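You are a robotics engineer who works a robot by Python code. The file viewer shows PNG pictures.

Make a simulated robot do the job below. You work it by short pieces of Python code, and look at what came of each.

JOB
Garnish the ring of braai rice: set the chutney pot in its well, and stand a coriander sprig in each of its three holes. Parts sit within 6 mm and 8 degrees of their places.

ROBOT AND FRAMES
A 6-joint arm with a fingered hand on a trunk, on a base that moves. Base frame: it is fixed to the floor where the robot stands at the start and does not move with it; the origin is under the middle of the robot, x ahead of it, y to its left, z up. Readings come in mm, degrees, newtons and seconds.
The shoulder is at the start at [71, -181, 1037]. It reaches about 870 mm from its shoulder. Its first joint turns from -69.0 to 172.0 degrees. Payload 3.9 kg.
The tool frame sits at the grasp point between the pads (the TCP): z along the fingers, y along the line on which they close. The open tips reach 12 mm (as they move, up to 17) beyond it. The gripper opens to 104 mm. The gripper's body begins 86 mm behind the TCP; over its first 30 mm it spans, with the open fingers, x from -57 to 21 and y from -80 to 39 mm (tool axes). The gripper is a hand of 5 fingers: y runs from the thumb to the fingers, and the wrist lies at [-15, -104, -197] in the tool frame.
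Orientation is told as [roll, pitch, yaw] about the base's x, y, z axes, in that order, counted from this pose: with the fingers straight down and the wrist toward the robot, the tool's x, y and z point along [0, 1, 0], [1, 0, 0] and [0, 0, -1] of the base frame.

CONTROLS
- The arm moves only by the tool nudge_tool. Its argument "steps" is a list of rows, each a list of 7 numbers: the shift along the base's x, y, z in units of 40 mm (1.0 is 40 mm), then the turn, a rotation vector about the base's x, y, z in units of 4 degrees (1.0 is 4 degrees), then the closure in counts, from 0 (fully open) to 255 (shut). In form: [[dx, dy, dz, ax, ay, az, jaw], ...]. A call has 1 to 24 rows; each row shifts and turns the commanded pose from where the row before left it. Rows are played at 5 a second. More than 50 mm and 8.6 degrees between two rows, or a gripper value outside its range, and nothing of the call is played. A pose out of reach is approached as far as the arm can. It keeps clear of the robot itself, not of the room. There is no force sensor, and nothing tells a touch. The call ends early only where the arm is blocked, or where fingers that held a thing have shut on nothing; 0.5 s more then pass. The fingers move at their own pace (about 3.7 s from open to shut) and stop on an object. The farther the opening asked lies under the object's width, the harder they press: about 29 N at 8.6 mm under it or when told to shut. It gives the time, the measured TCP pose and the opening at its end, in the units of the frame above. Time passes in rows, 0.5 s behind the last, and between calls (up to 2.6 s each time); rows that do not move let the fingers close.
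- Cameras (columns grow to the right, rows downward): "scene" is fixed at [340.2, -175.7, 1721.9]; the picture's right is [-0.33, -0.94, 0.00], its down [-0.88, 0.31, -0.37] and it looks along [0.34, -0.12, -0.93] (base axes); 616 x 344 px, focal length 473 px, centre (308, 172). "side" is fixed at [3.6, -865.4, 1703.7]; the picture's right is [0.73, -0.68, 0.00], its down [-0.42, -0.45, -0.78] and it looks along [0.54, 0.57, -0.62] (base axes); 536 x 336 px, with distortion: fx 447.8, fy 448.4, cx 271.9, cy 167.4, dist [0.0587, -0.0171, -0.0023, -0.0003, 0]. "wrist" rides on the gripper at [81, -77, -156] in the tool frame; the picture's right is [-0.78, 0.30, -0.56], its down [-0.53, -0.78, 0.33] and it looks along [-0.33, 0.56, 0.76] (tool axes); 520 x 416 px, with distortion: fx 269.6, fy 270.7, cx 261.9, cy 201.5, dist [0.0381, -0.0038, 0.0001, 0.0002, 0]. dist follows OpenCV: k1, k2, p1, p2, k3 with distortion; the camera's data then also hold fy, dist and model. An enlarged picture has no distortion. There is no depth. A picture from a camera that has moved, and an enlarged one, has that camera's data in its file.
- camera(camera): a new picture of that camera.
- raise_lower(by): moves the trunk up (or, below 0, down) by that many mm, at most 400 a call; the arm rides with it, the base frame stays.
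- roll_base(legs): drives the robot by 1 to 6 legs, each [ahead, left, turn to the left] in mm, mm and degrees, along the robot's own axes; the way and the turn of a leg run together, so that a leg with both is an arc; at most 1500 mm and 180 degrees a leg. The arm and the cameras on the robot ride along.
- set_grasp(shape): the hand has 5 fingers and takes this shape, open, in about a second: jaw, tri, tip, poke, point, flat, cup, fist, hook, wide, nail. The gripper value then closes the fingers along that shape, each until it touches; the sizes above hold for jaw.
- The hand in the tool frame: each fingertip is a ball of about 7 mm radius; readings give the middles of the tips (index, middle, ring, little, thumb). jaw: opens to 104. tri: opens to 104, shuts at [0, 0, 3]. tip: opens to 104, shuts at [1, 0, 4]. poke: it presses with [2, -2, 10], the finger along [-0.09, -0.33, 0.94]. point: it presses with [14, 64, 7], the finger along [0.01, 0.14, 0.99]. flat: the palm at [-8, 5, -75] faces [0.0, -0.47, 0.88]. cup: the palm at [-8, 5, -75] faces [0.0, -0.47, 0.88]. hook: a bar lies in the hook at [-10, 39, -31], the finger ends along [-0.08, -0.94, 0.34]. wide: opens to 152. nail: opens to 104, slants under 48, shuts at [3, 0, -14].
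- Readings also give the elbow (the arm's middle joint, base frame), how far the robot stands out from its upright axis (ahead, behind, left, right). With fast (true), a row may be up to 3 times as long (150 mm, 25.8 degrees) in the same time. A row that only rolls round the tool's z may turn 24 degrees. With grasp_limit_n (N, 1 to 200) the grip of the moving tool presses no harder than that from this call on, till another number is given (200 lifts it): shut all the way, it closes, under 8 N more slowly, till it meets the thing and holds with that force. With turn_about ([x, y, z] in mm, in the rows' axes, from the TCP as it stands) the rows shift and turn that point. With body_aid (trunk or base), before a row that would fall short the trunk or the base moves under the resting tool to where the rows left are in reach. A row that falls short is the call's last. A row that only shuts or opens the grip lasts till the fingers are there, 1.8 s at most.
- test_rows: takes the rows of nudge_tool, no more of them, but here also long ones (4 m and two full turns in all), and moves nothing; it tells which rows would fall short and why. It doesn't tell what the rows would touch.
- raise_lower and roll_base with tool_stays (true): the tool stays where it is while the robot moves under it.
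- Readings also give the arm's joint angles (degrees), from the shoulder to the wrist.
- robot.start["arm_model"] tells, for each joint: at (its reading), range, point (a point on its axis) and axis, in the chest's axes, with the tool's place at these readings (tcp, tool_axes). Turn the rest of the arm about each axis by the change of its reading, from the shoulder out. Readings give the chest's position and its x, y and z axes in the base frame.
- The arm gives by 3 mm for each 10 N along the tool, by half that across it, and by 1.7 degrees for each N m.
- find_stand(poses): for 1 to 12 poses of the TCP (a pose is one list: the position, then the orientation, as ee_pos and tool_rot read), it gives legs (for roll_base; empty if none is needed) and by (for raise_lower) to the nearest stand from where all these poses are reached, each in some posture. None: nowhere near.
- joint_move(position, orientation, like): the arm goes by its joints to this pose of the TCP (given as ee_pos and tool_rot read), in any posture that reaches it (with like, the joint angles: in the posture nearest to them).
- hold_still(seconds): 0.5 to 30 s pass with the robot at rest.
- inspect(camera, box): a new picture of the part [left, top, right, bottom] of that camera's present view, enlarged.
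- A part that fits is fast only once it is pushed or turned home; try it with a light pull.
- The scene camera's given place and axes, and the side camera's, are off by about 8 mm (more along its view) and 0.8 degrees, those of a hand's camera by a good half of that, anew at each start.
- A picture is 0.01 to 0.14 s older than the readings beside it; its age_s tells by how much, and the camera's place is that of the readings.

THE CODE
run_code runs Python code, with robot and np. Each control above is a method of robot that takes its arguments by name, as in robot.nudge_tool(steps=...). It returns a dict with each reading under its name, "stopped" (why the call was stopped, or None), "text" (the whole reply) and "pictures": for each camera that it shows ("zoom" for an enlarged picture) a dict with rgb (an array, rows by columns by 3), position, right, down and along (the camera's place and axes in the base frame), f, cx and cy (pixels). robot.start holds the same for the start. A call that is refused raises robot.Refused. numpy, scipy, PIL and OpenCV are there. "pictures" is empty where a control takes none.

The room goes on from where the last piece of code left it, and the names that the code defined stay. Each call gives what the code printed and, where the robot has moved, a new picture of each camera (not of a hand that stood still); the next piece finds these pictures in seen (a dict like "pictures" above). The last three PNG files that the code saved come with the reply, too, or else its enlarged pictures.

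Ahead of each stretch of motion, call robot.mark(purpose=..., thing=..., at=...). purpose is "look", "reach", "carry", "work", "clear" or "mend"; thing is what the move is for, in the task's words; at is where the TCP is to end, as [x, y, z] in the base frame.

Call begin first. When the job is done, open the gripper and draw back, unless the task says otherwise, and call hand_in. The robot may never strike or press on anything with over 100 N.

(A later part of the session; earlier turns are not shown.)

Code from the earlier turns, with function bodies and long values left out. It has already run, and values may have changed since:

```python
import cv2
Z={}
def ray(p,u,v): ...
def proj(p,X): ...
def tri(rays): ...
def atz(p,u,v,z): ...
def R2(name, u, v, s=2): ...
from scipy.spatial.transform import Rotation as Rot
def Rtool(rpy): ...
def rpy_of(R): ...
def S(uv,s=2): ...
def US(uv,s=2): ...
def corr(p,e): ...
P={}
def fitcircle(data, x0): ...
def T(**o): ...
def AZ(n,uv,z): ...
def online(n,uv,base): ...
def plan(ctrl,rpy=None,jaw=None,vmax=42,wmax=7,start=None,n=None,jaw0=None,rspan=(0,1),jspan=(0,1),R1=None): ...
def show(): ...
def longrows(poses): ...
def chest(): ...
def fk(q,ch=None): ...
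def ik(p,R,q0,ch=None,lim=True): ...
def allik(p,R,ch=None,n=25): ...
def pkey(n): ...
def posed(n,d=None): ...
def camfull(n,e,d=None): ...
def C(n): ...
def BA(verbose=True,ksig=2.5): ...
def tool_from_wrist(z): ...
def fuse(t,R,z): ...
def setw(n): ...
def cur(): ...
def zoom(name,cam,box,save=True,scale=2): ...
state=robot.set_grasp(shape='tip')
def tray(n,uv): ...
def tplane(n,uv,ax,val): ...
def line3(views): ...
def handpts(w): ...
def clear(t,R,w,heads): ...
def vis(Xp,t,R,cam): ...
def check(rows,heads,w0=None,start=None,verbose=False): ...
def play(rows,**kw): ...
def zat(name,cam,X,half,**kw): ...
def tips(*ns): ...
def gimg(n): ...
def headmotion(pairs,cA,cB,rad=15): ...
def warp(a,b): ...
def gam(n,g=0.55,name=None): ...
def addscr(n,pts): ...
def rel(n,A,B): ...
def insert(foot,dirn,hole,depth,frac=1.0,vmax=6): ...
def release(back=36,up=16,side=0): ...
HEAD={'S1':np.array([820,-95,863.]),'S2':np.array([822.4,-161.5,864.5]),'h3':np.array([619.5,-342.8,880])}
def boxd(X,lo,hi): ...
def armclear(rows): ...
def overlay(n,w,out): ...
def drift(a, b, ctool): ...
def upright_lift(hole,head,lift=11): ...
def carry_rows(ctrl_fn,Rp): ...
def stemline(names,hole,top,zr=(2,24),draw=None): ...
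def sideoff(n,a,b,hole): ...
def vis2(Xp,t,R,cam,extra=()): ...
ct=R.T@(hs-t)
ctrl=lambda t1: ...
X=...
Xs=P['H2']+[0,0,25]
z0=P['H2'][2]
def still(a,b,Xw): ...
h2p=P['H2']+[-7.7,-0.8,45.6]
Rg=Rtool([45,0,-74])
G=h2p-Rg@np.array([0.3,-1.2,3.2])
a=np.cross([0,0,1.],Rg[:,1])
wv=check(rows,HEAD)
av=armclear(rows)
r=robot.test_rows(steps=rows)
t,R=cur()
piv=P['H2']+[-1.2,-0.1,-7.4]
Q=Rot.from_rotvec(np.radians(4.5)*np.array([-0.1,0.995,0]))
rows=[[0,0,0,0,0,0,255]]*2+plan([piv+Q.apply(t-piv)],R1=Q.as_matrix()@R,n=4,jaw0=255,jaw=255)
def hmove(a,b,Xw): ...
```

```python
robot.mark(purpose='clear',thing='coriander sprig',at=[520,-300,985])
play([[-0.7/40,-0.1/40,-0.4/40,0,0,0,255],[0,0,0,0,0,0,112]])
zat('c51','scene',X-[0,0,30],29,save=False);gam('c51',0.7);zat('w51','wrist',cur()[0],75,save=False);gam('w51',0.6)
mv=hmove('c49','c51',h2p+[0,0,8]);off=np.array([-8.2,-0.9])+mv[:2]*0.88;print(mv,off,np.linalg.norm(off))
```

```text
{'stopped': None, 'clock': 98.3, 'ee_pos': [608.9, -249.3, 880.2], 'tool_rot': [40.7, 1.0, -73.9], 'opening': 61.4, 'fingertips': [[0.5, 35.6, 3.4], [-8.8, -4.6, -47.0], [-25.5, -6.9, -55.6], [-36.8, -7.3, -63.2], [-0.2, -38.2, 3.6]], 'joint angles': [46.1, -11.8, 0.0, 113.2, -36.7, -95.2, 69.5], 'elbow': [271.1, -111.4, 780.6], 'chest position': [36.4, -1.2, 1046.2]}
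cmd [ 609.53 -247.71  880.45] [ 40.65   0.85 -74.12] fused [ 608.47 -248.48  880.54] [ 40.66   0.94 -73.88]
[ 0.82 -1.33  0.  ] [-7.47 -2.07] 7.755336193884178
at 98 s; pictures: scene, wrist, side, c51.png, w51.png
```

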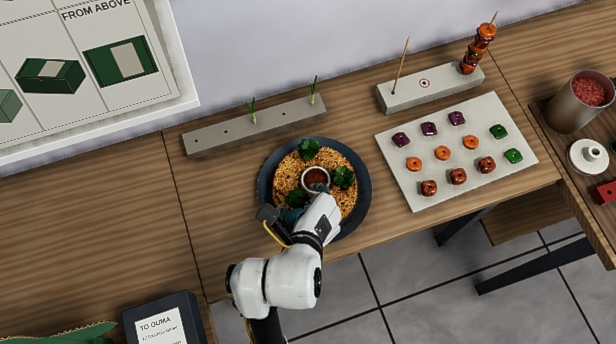

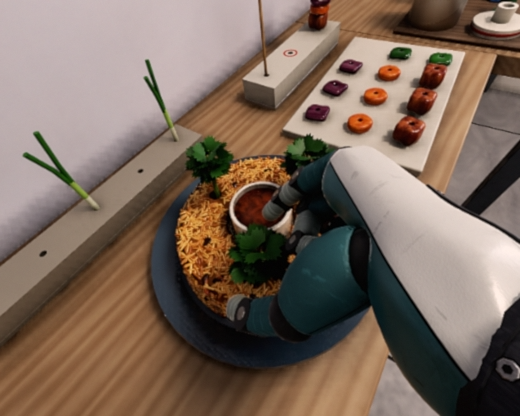

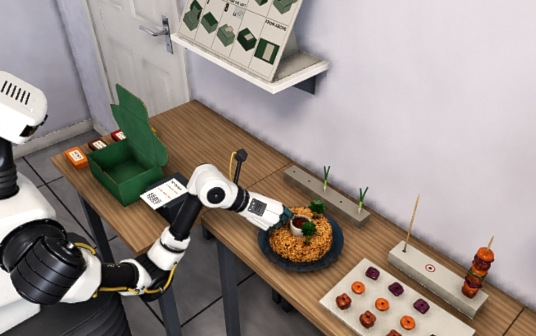

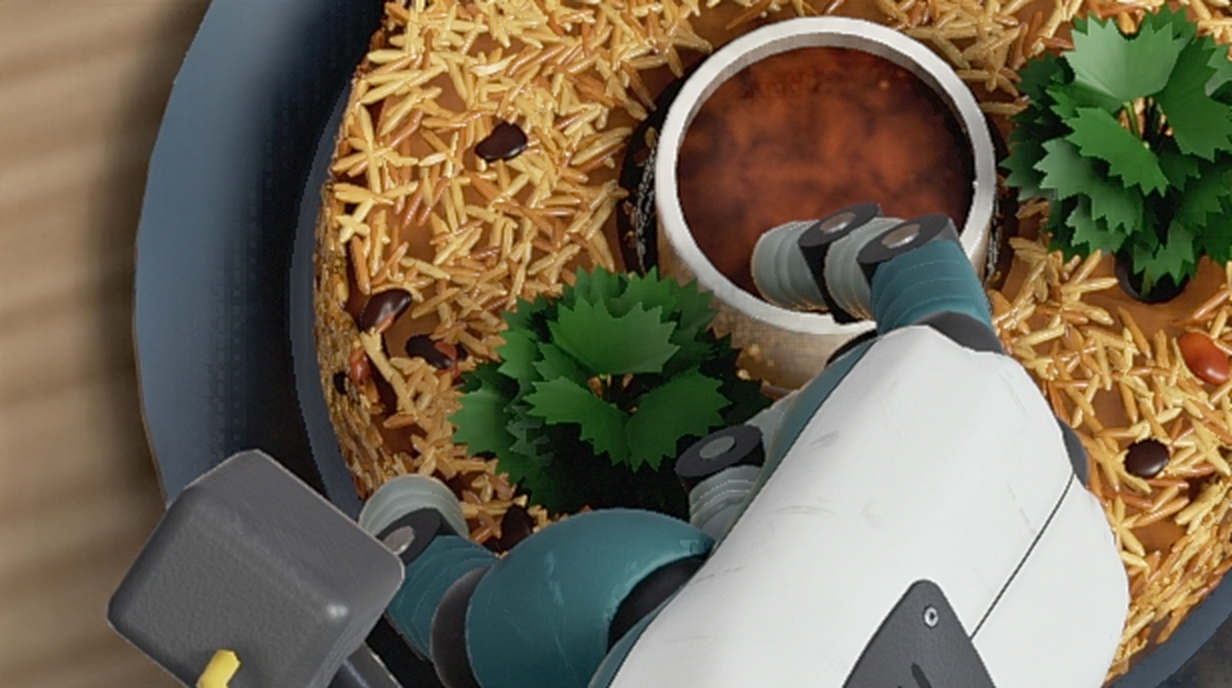

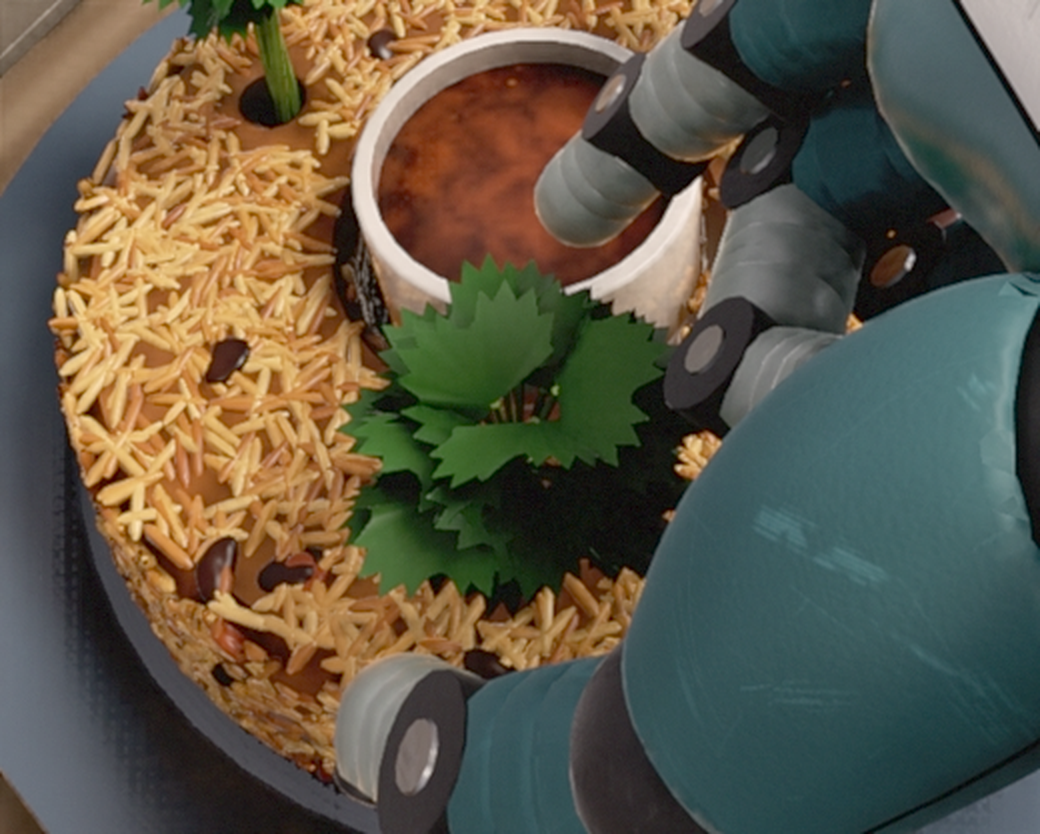

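```python
robot.mark(purpose='mend',thing='coriander sprig',at=[618,-246,881])
h2q=P['H2']+[-7.2,-1.9,45.6];Rg=Rtool([46,0,-74]);G=h2q-Rg@np.array([1.0,-1.0,3.0])
rows=plan([G],R1=Rg,jaw=128,n=3)+[[0,0,0,0,0,0,255]]*2
play(rows,grasp_limit_n=1.5)
zat('c52','scene',X-[0,0,30],29,save=False);zat('w52','wrist',cur()[0],75,save=False)
mv=hmove('c49','c52',h2p+[0,0,8]);off=np.array([-8.2,-0.9])+mv[:2]*0.88;print('gripped at',off)
goal=np.array([4.2,0.9]);dl=goal-off;rv=np.degrees(np.cross([0,0,1.],np.r_[dl,0]))*(1-2.6/np.linalg.norm(dl))/52;print(dl,rv)
fs=np.array([0,0.1,0.35,0.65,0.9,1]);zs=np.array([0,1.2,1.8,1.8,1.0,0])
t,R=cur();hc=P['H2']+np.r_[off,45.6]
Ps=np.array([hc+np.r_[dl*u,z]+Rot.from_rotvec(np.radians(rv*u)).apply(t-hc) for u,z in zip(fs,zs)])
rows=[[*map(float,(Ps[i+1]-Ps[i])/40),*map(float,rv*(fs[i+1]-fs[i])/4),255] for i in range(5)]
wv=check(rows,{k:HEAD[k] for k in('h1','h3')},w0=70)
if state['opening']>30 and min(wv.values())>5:
    play(rows)
    zat('c53','scene',X-[0,0,30],29,save=False);gam('c53',0.7);zat('w53','wrist',cur()[0],75,save=False);gam('w53',0.6);zat('s53','side',Xs,14,save=False);gam('s53',0.6)
    print(drift('w52','w53',ct),np.array([-1.0,1.3])+0.88*hmove('c44','c53',P['H2']+[-1,1,54])[:2])
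```

```text
{'stopped': None, 'clock': 100.3, 'ee_pos': [606.1, -251.0, 878.8], 'tool_rot': [46.1, -0.1, -74.2], 'opening': 42.3, 'fingertips': [[0.5, 26.8, 4.2], [-9.2, -4.1, -49.1], [-25.3, -7.1, -57.0], [-36.4, -8.3, -62.5], [0.1, -30.7, 3.0]], 'joint angles': [42.2, -12.1, 0.0, 116.3, -36.0, -89.7, 72.2], 'elbow': [254.4, -114.5, 768.8], 'chest position': [36.3, -1.2, 1046.2]}
cmd [ 606.48 -249.18  879.59] [ 45.99  -0.07 -74.25] fused [ 606.36 -251.04  878.91] [ 46.01  -0.09 -74.21]
gripped at [-7.41 -2.15]
[11.61  3.05] [-2.64 10.03  0.  ]
5 rows {'pot': 14, 'ring': 34, 'rack': 176, 'wall': 255, 'h1': 47, 'h3': 22, 'O1': 190, 'O2': 195} q [ 43. -11. 108. -38. -97.  68.   0.] [ 49. -11. 116. -35. -91.  72.   0.]
{'stopped': None, 'clock': 101.7, 'ee_pos': [617.3, -246.9, 879.8], 'tool_rot': [35.4, 0.2, -74.2], 'opening': 41.8, 'fingertips': [[0.1, 25.9, 4.1], [-9.2, -4.1, -49.1], [-25.5, -6.4, -58.3], [-36.4, -8.3, -62.5], [0.1, -30.7, 3.0]], 'joint angles': [49.8, -12.1, 0.0, 107.8, -39.2, -97.7, 67.6], 'elbow': [288.5, -113.1, 793.4], 'chest position': [36.6, -1.1, 1046.2]}
cmd [ 618.23 -246.09  879.92] [ 35.63   0.11 -74.25] fused [ 617.07 -246.52  880.13] [ 35.4    0.17 -74.21]
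[-0.47  0.46] [5.45 3.07]
at 102 s; pictures: scene, wrist, side, c53.png, w53.png, s53.png
```

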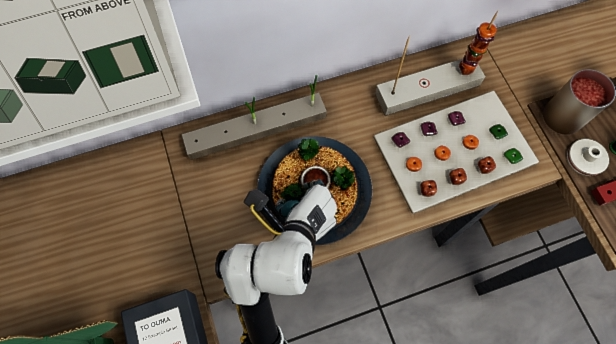

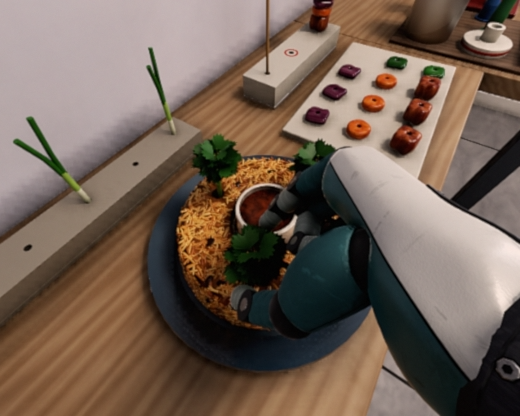

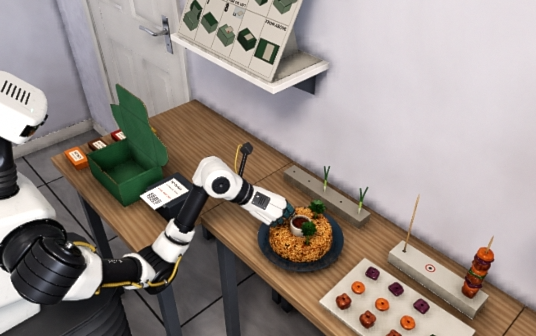

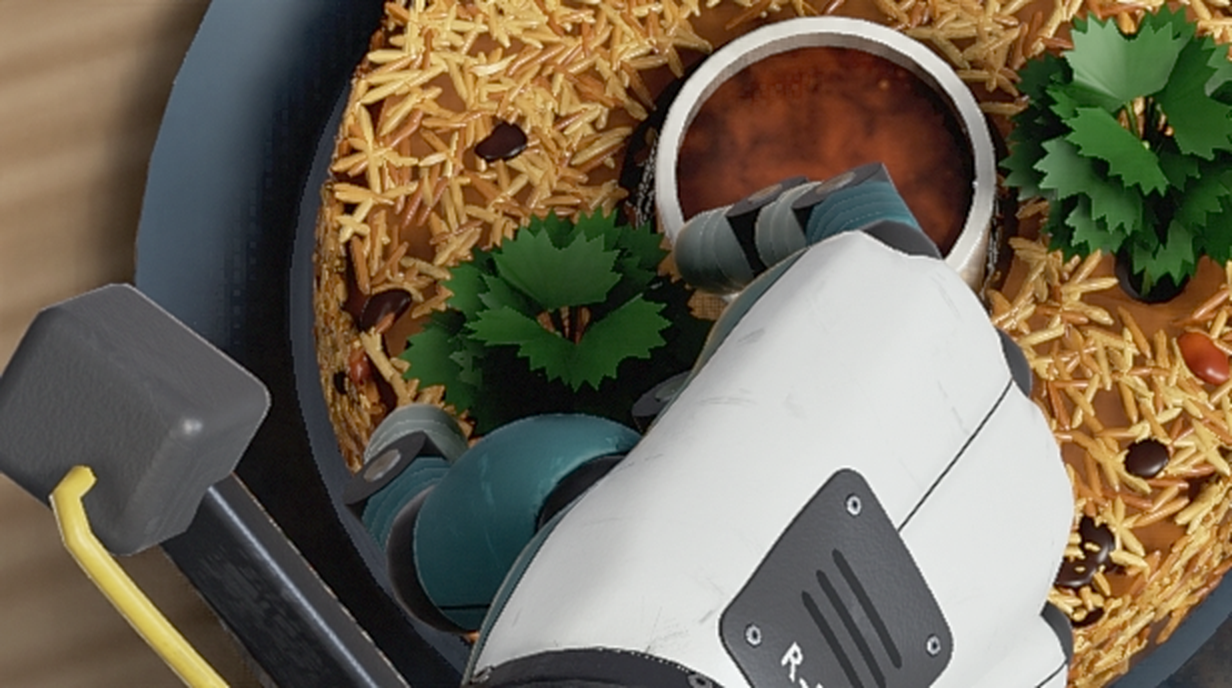

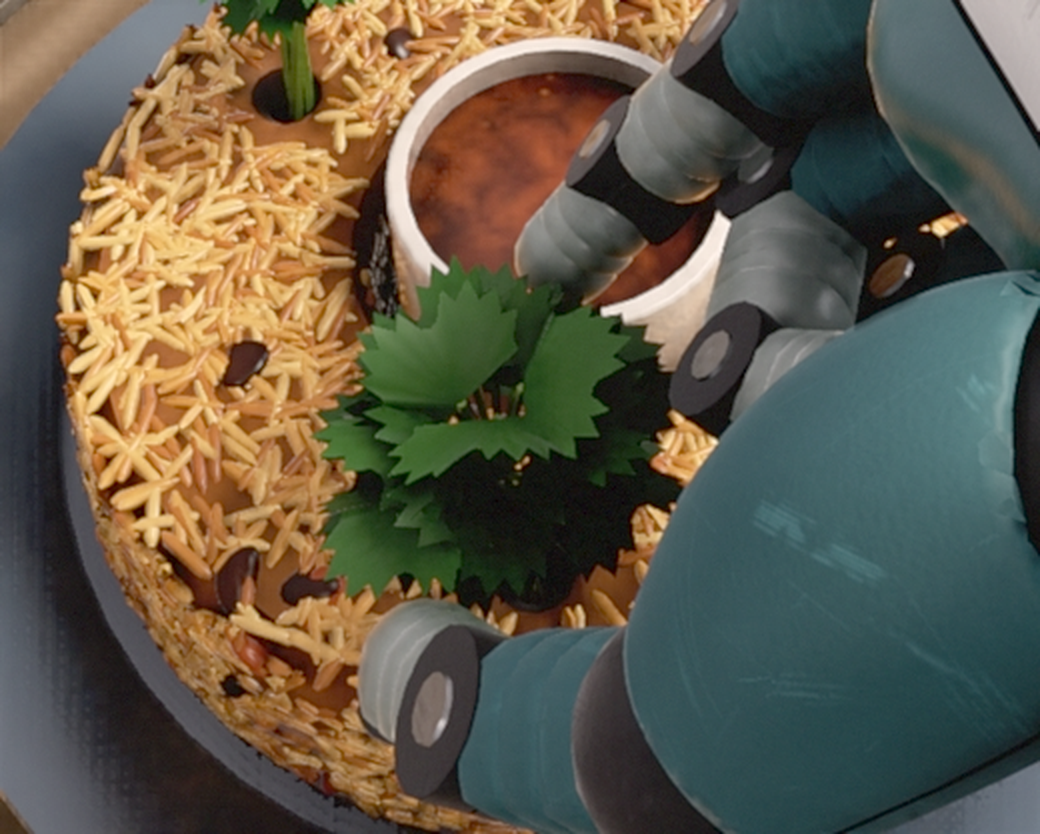

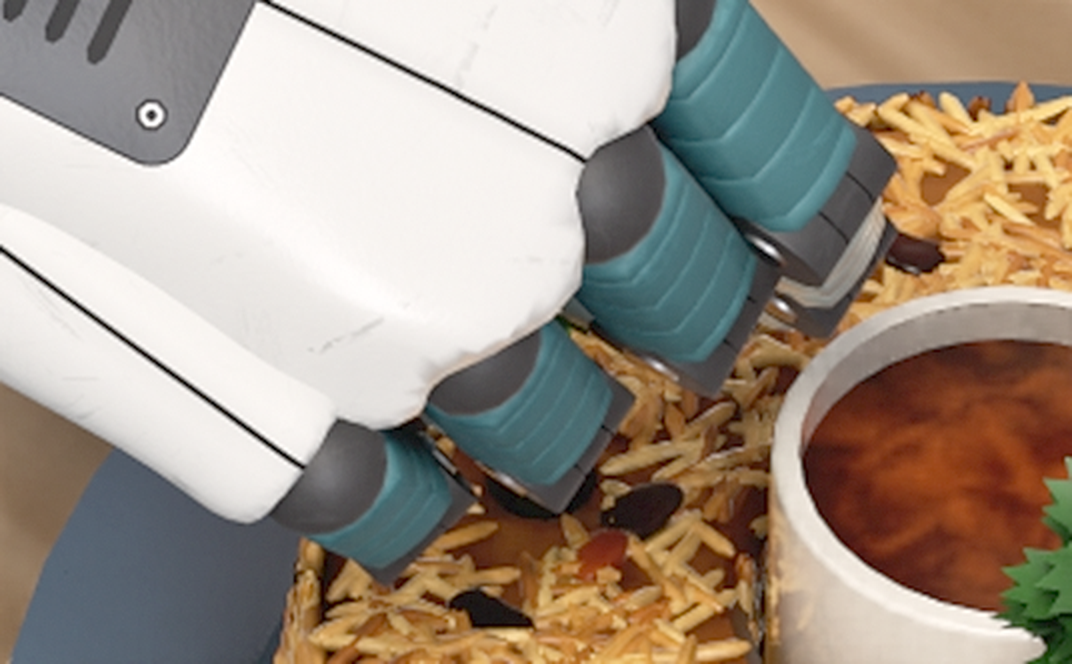

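```python
t,R=cur(); print(t,R)
print({k:state[k] for k in state if k not in('pictures','text')} if isinstance(state,dict) else state)
```

```text
[ 617.07 -246.52  880.13] [[ 0.78  0.27  0.56]
 [ 0.22 -0.96  0.16]
 [ 0.58 -0.   -0.82]]
{'stopped': None, 'clock': 101.7, 'ee_pos': [617.3, -246.9, 879.8], 'tool_rot': [35.4, 0.2, -74.2], 'opening': 41.8, 'shape': 'tip', 'fingertips': [[0.1, 25.9, 4.1], [-9.2, -4.1, -49.1], [-25.5, -6.4, -58.3], [-36.4, -8.3, -62.5], [0.1, -30.7, 3.0]], 'joint angles': [49.8, -12.1, 0.0, 107.8, -39.2, -97.7, 67.6], 'elbow': [288.5, -113.1, 793.4], "joints allow a turn about the tool's z of": [30.0, -190.0], 'trunk travel left (down, up)': [-156.0, 301.0], 'robot x, y, heading': [0.7, 0.5, 0.0], 'stands out': [638.0, 284.0, 284.0, 306.0], 'chest position': [36.6, -1.1, 1046.2], 'chest axes': [[0.9716, 0.0004, -0.2366], [0.0, 1.0, 0.0016], [0.2366, -0.0016, 0.9716]]}
at 102 s; pictures: none, as the robot has not moved
```

```python
t,R=cur()
robot.mark(purpose="clear",thing="coriander sprig in the near-left hole",at=[float(t[0]-0.7),float(t[1]-0.5),float(t[2]-1)])
play([[-0.7/40,-0.5/40,-1/40,0,0,0,255],[0,0,0,0,0,0,112]])
print(state['opening'])
zat('c54','scene',X-[0,0,30],29)
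off=np.array([-1.0,1.3])+0.88*hmove('c44','c54',P['H2']+[-1,1,54])[:2]
print('head offset',off,np.linalg.norm(off))
```

```text
{'stopped': None, 'clock': 103.1, 'ee_pos': [617.8, -247.8, 878.3], 'tool_rot': [35.5, 0.3, -74.1], 'opening': 58.6, 'fingertips': [[-0.3, 36.4, 3.9], [-8.3, -4.1, -47.5], [-25.4, -6.4, -55.4], [-35.8, -8.3, -62.5], [0.4, -37.4, 3.6]], 'joint angles': [49.7, -11.9, 0.0, 107.8, -39.0, -97.5, 67.7], 'elbow': [287.2, -111.3, 797.3], 'chest position': [36.6, -1.1, 1046.2]}
cmd [ 617.53 -246.59  878.92] [ 35.63   0.11 -74.25] fused [ 617.77 -246.66  878.81] [ 35.51   0.16 -74.14]
58.6
head offset [ 8.43 -2.56] 8.808115995264997
at 103 s; pictures: scene, wrist, side, c54.png
```

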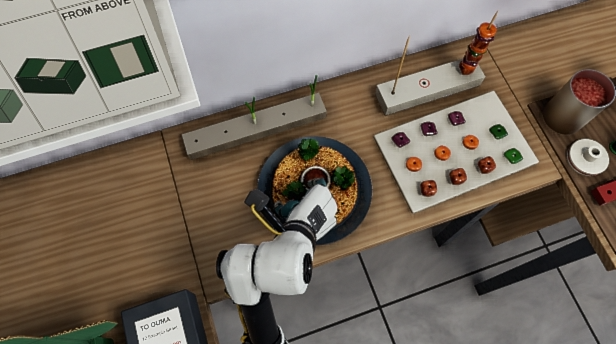

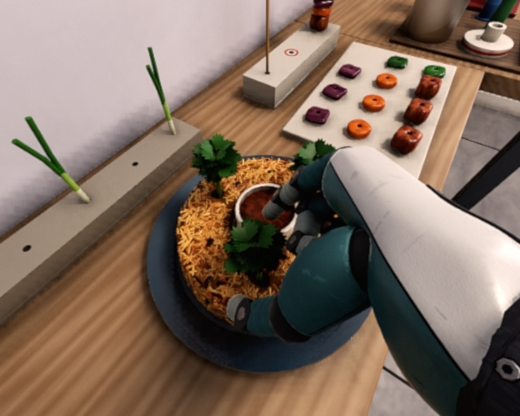

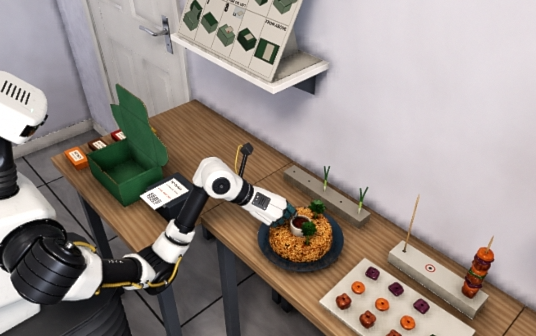

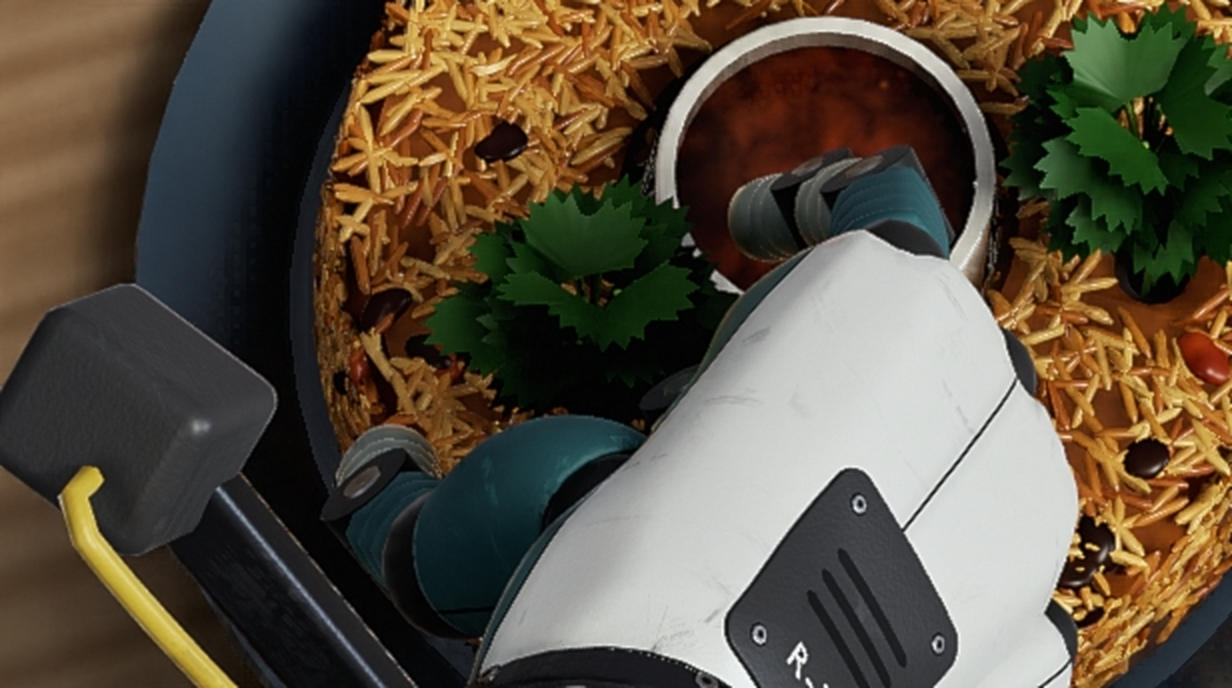

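```python
print([k for k in Z][-40:])
for k in [k for k in Z if k[0]=='c' and k[1:3].isdigit() and int(k[1:3])>=44]:
    try:
        o=np.array([-1.0,1.3])+0.88*hmove('c44',k,P['H2']+[-1,1,54])[:2]
        print(k,np.round(o,1),round(np.linalg.norm(o),1),round(np.degrees(np.arctan2(o[1],o[0]))))
    except Exception as e: print(k,e)
for k in [k for k in Z if k[0]=='w' and k[1:3].isdigit() and int(k[1:3])>=43]:
    print(k,{a:(np.round(b,2) if not isinstance(b,(str,dict)) else b) for a,b in Z[k].items() if a not in('rgb',)})
zat('w54','wrist',P['H2']+[4,-1,35],60); gam('w54')
zat('s54','side',P['H2']+[4,-1,30],28); gam('s54')
```

```text
['c36', 's36', 'w37', 'c37', 's37', 'w38', 'w40', 'c40', 's40', 'w41', 'c41', 'w42', 'w43', 'c43', 's43', 'w44', 'c44', 's44', 'w45', 'c45', 's45', 'w46', 'c46', 's46', 's47', 'c47', 's48', 'w49', 'c49', 'w50', 'c50', 's50', 'c51', 'w51', 'c52', 'w52', 'c53', 'w53', 's53', 'c54']
c44 [-1.   1.3] 1.7 128
c45 [-40.1 -10.1] 41.4 -166
c46 [-51.4 -10.5] 52.5 -168
c47 [ 7.3 -8.2] 11.0 -48
c49 [-8.2 -0.3] 8.2 -178
c50 [-2.9  0.4] 3.0 171
c51 [-7.4 -1.1] 7.5 -172
c52 [-7.4 -1.5] 7.5 -169
c53 [5.5 3.1] 6.3 29
c54 [ 8.4 -2.6] 8.8 -17
w43 {'position': array([ 555.84, -189.76, 1096.74]), 'right': array([-0.83, -0.55, -0.08]), 'down': array([-0.41,  0.71, -0.58]), 'along': array([ 0.37, -0.45, -0.81]), 'f': np.float64(753.1), 'cx': np.float64(266.6), 'cy': np.float64(69.4), 'age_s': np.float64(0.02)}
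w44 {'position': array([ 555.37, -188.32, 1054.85]), 'right': array([-0.83, -0.54, -0.08]), 'down': array([-0.41,  0.71, -0.57]), 'along': array([ 0.37, -0.45, -0.81]), 'f': np.float64(753.1), 'cx': np.float64(266.6), 'cy': np.float64(69.4), 'age_s': np.float64(0.04)}
w45 {'position': array([ 445.24, -235.11, 1125.69]), 'right': array([-0.8 , -0.54, -0.27]), 'down': array([-0.28,  0.73, -0.63]), 'along': array([ 0.53, -0.43, -0.73]), 'f': np.float64(595.3), 'cx': np.float64(361.3), 'cy': np.float64(81.9), 'age_s': np.float64(0.03)}
w46 {'position': array([ 445.24, -235.11, 1125.69]), 'right': array([-0.8 , -0.54, -0.27]), 'down': array([-0.28,  0.73, -0.63]), 'along': array([ 0.53, -0.43, -0.73]), 'f': np.float64(1568.5), 'cx': np.float64(588.4), 'cy': np.float64(-397.2), 'age_s': np.float64(0.03)}
w49 {'position': array([ 532.72, -189.41, 1047.14]), 'right': array([-0.82, -0.55, -0.15]), 'down': array([-0.36,  0.71, -0.61]), 'along': array([ 0.44, -0.45, -0.78]), 'f': np.float64(753.1), 'cx': np.float64(266.6), 'cy': np.float64(69.4), 'age_s': np.float64(0.05)}
w50 {'position': array([ 549.64, -187.48, 1052.35]), 'right': array([-0.83, -0.55, -0.09]), 'down': array([-0.4 ,  0.7 , -0.59]), 'along': array([ 0.38, -0.45, -0.8 ]), 'f': np.float64(753.1), 'cx': np.float64(266.6), 'cy': np.float64(69.4), 'age_s': np.float64(0.04)}
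w51 {'position': array([ 549.43, -187.92, 1053.16]), 'right': array([-0.83, -0.55, -0.09]), 'down': array([-0.4 ,  0.7 , -0.59]), 'along': array([ 0.38, -0.45, -0.8 ]), 'f': np.float64(753.1), 'cx': np.float64(266.6), 'cy': np.float64(69.4), 'age_s': np.float64(0.02)}
w52 {'position': array([ 531.64, -191.46, 1045.69]), 'right': array([-0.82, -0.54, -0.17]), 'down': array([-0.34,  0.71, -0.62]), 'along': array([ 0.46, -0.45, -0.77]), 'f': np.float64(753.1), 'cx': np.float64(266.6), 'cy': np.float64(69.4), 'age_s': np.float64(0.04)}
w53 {'position': array([ 573.03, -179.08, 1054.67]), 'right': array([-0.84, -0.55,  0.  ]), 'down': array([-0.45,  0.68, -0.58]), 'along': array([ 0.31, -0.48, -0.82]), 'f': np.float64(753.1), 'cx': np.float64(266.6), 'cy': np.float64(69.4), 'age_s': np.float64(0.03)}
at 103 s; pictures: w54.png, s54.png
```

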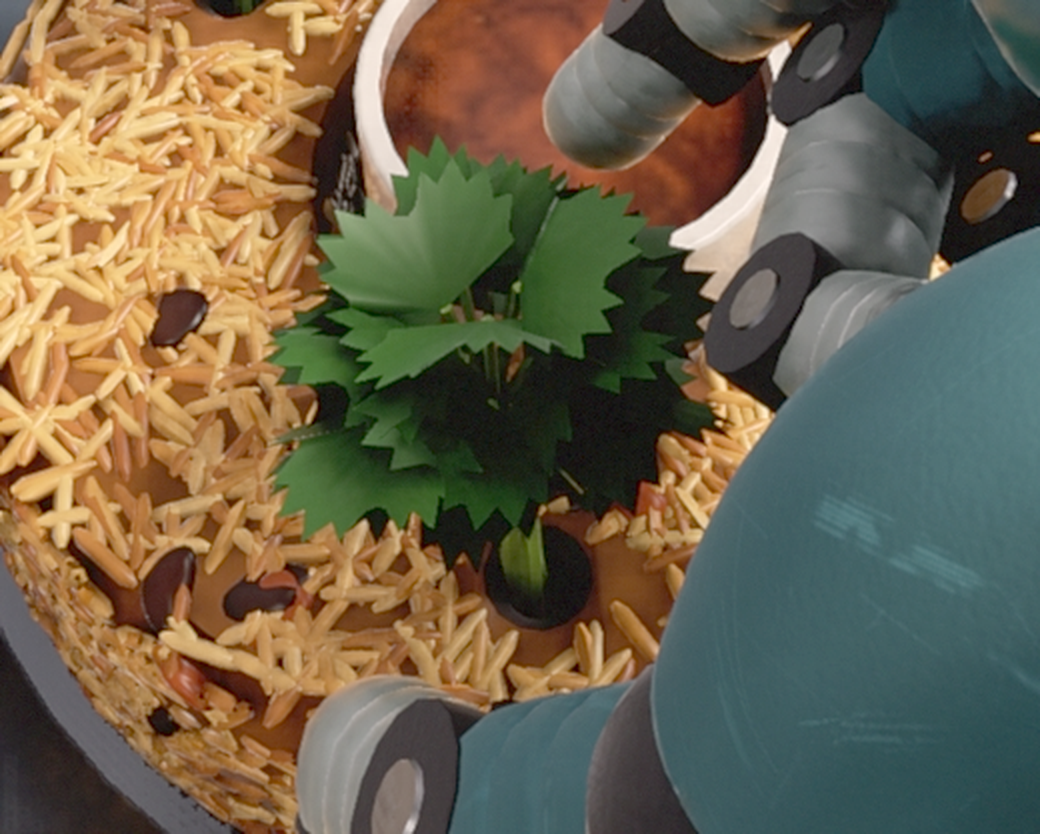

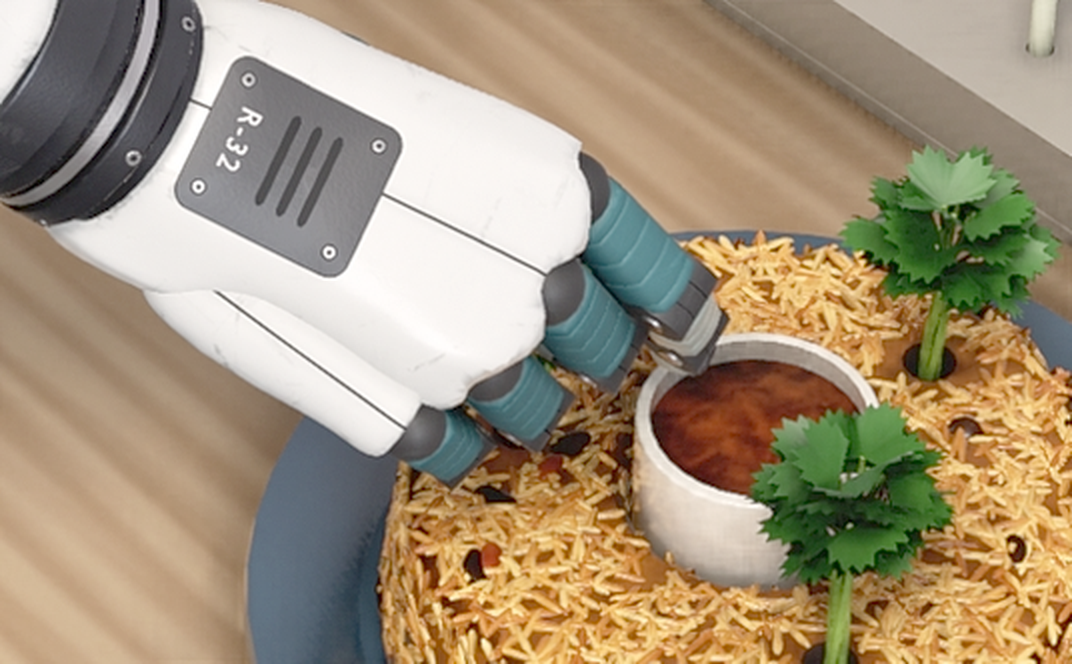

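```python
print(sideoff('w54',(527,590),(494,370),P['H2']))
zat('w55','wrist',P['H2']+[2,0,18],34,save=False); gam('w55',0.4)
for n in ('w51','w53'): gam(n,0.45)
print(proj(C('w55'),P['H2'])[0]*2, proj(C('w54'),P['H2'])[0]*2)
```

```text
([-0.74, -2.26, -4.44], array([-0.75, -0.66,  0.05]))
[541.32 530.48] [542.14 565.24]
at 103 s; pictures: w55.png, w51.png, w53.png
```

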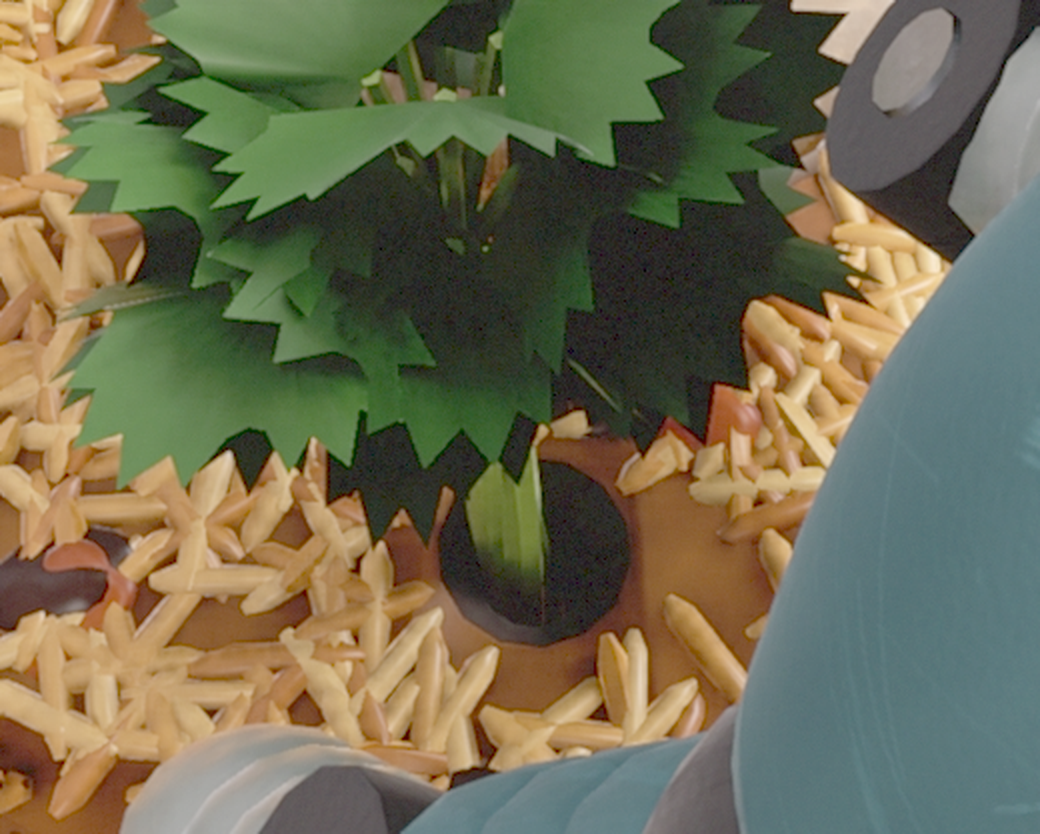

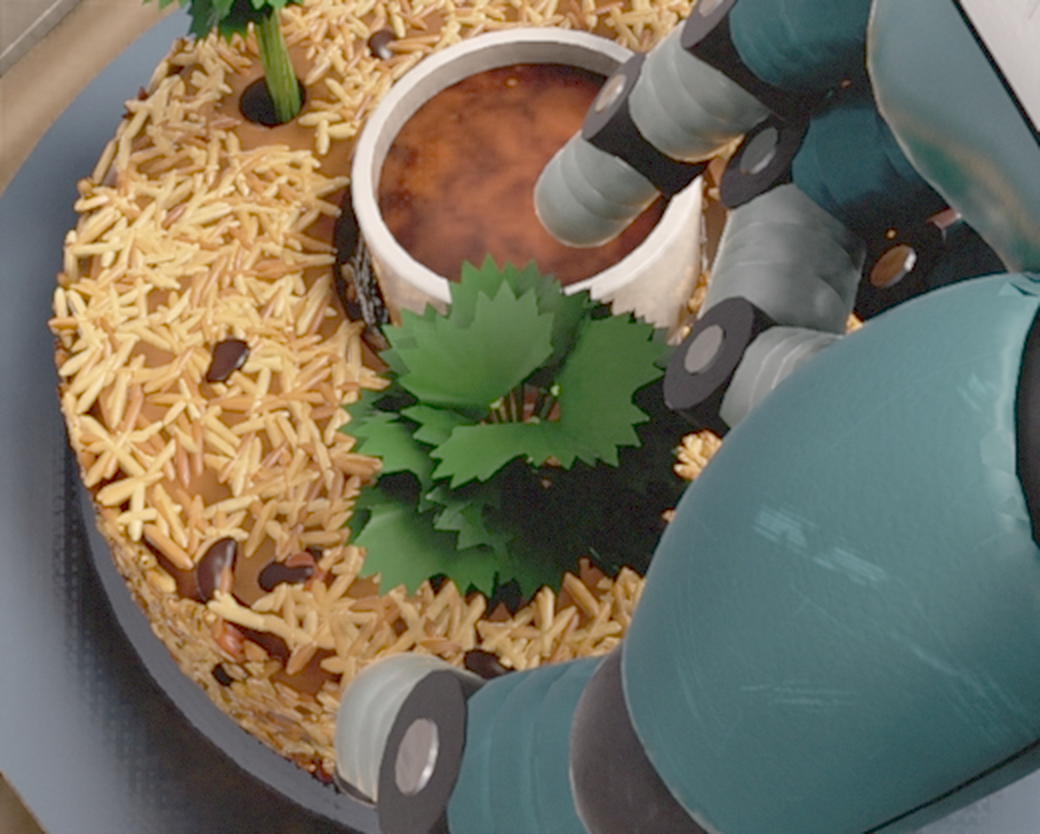

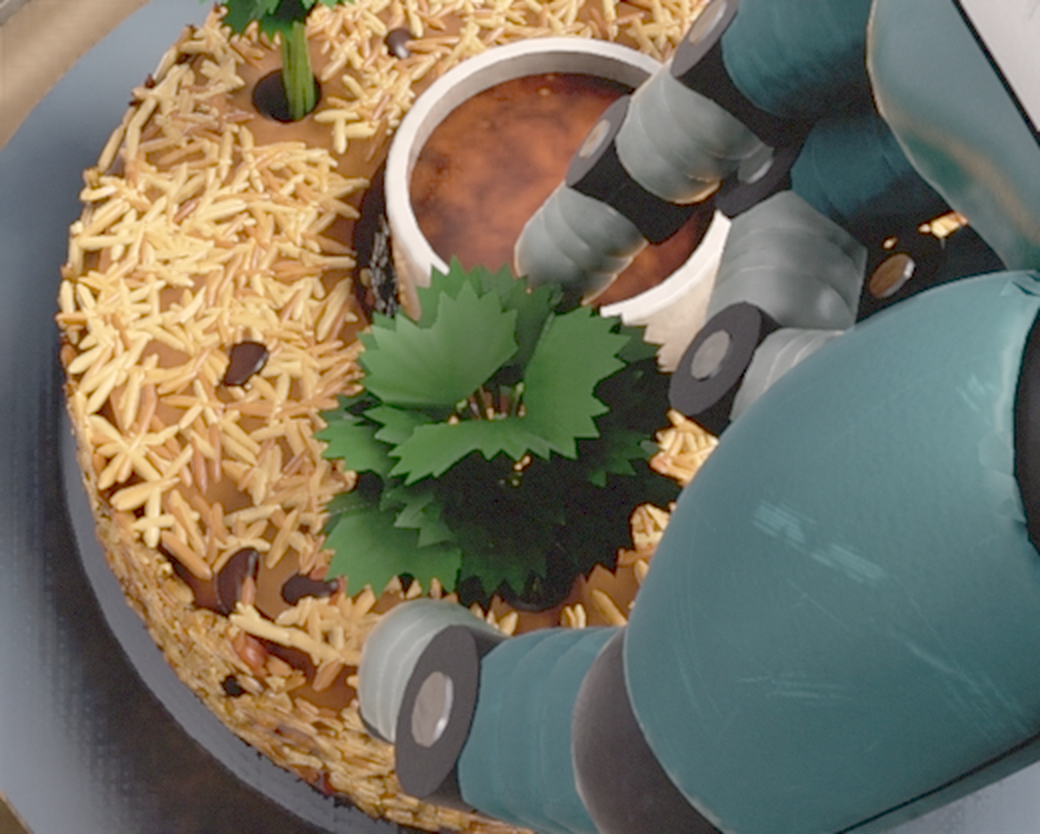

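```python
zat('w56','wrist',P['H1']+[0,0,20],34,save=False); gam('w56',0.45)
zat('s56','side',(P['H1']+P['H3'])/2+[0,0,25],28,save=False); gam('s56',0.5)
zat('c56','scene',(P['H1']+P['H3'])/2+[0,0,25],29,save=False); gam('c56',0.5)
for n in('w56','s56','c56'):
    for h in('H1','H3'):
        print(n,h,[np.round(proj(C(n),P[h]+[0,0,z])[0]*2) for z in(0,20,45.6)])
```

```text
w56 H1 [array([549., 569.]), array([516., 412.]), array([466., 181.])]
w56 H3 [array([1752.,  623.]), array([1796.,  469.]), array([1860.,  240.])]
s56 H1 [array([579., 266.]), array([585., 204.]), array([591., 123.])]
s56 H3 [array([480., 568.]), array([485., 505.]), array([491., 423.])]
c56 H1 [array([386., 223.]), array([386., 176.]), array([385., 113.])]
c56 H3 [array([833., 575.]), array([841., 534.]), array([853., 479.])]
at 103 s; pictures: w56.png, s56.png, c56.png
```

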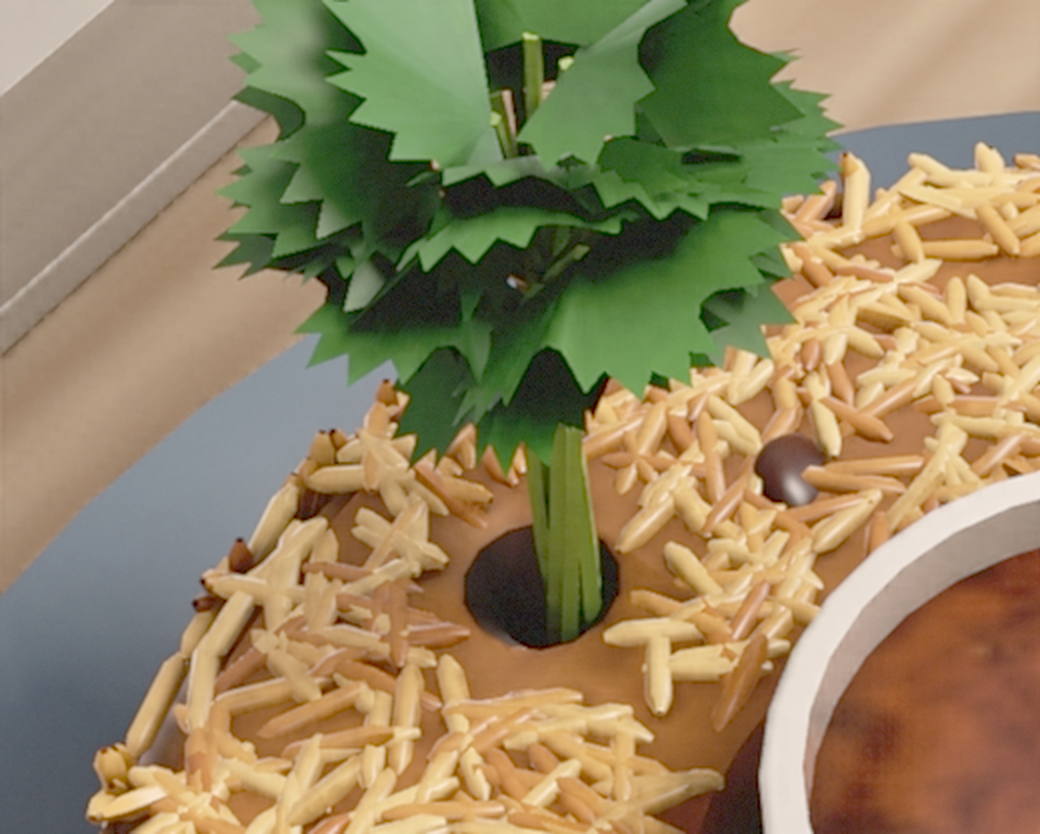

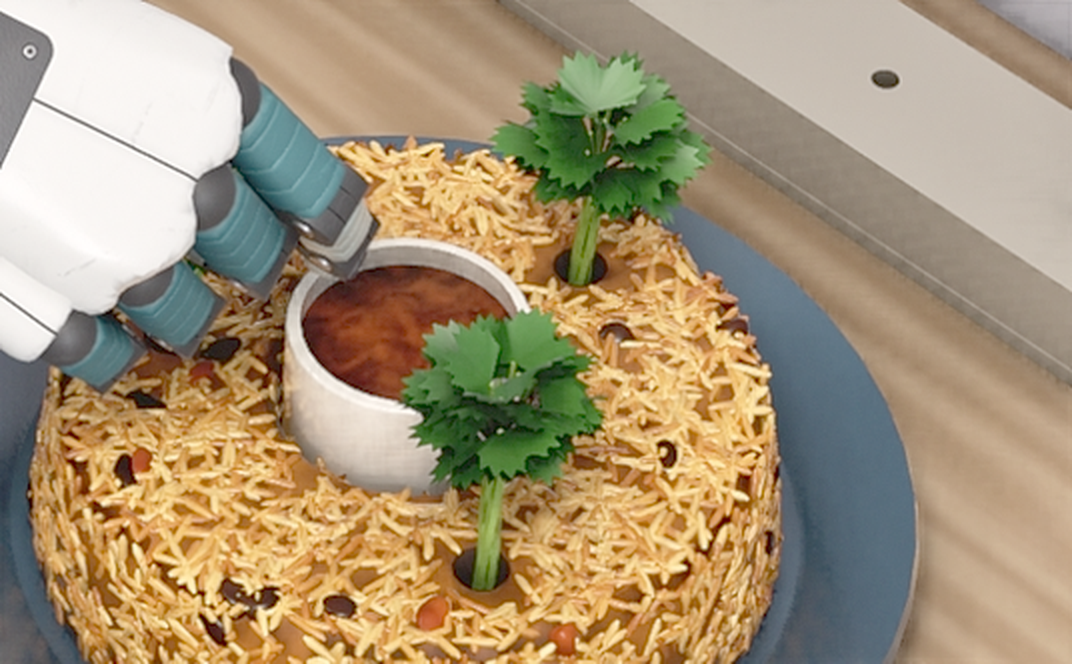

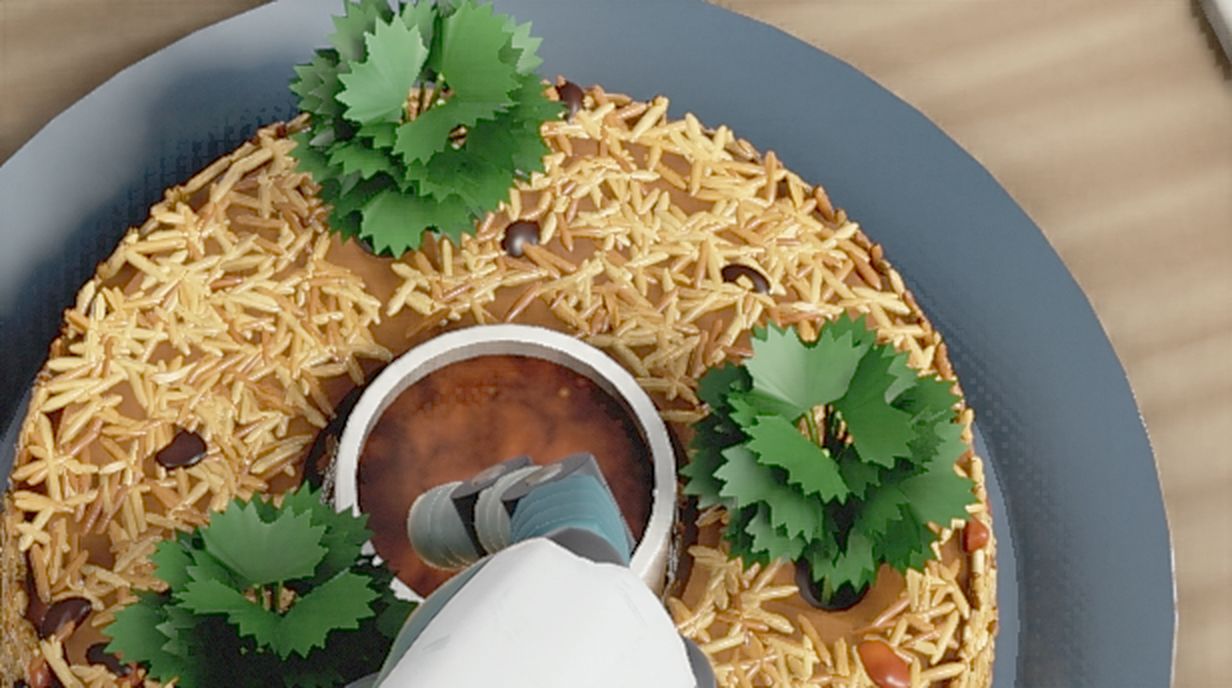

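```python
for n in ('s47','s48','w46'): gam(n,0.5)
for k in (44,49,50,51,52,53,54):
    t_,R_=posed('w%d'%k); print(k,t_,rpy_of(R_))
```

```text
44 [ 611.43 -247.78  880.85] [ 39.9    1.6  -74.09]
49 [ 604.68 -248.79  879.06] [ 44.91   0.09 -73.77]
50 [ 608.66 -248.12  879.75] [ 40.66   0.93 -73.91]
51 [ 608.47 -248.48  880.54] [ 40.66   0.94 -73.88]
52 [ 606.36 -251.04  878.91] [ 46.01  -0.09 -74.21]
53 [ 617.07 -246.52  880.13] [ 35.4    0.17 -74.21]
54 [ 617.77 -246.66  878.81] [ 35.51   0.16 -74.14]
at 103 s; pictures: s47.png, s48.png, w46.png
```

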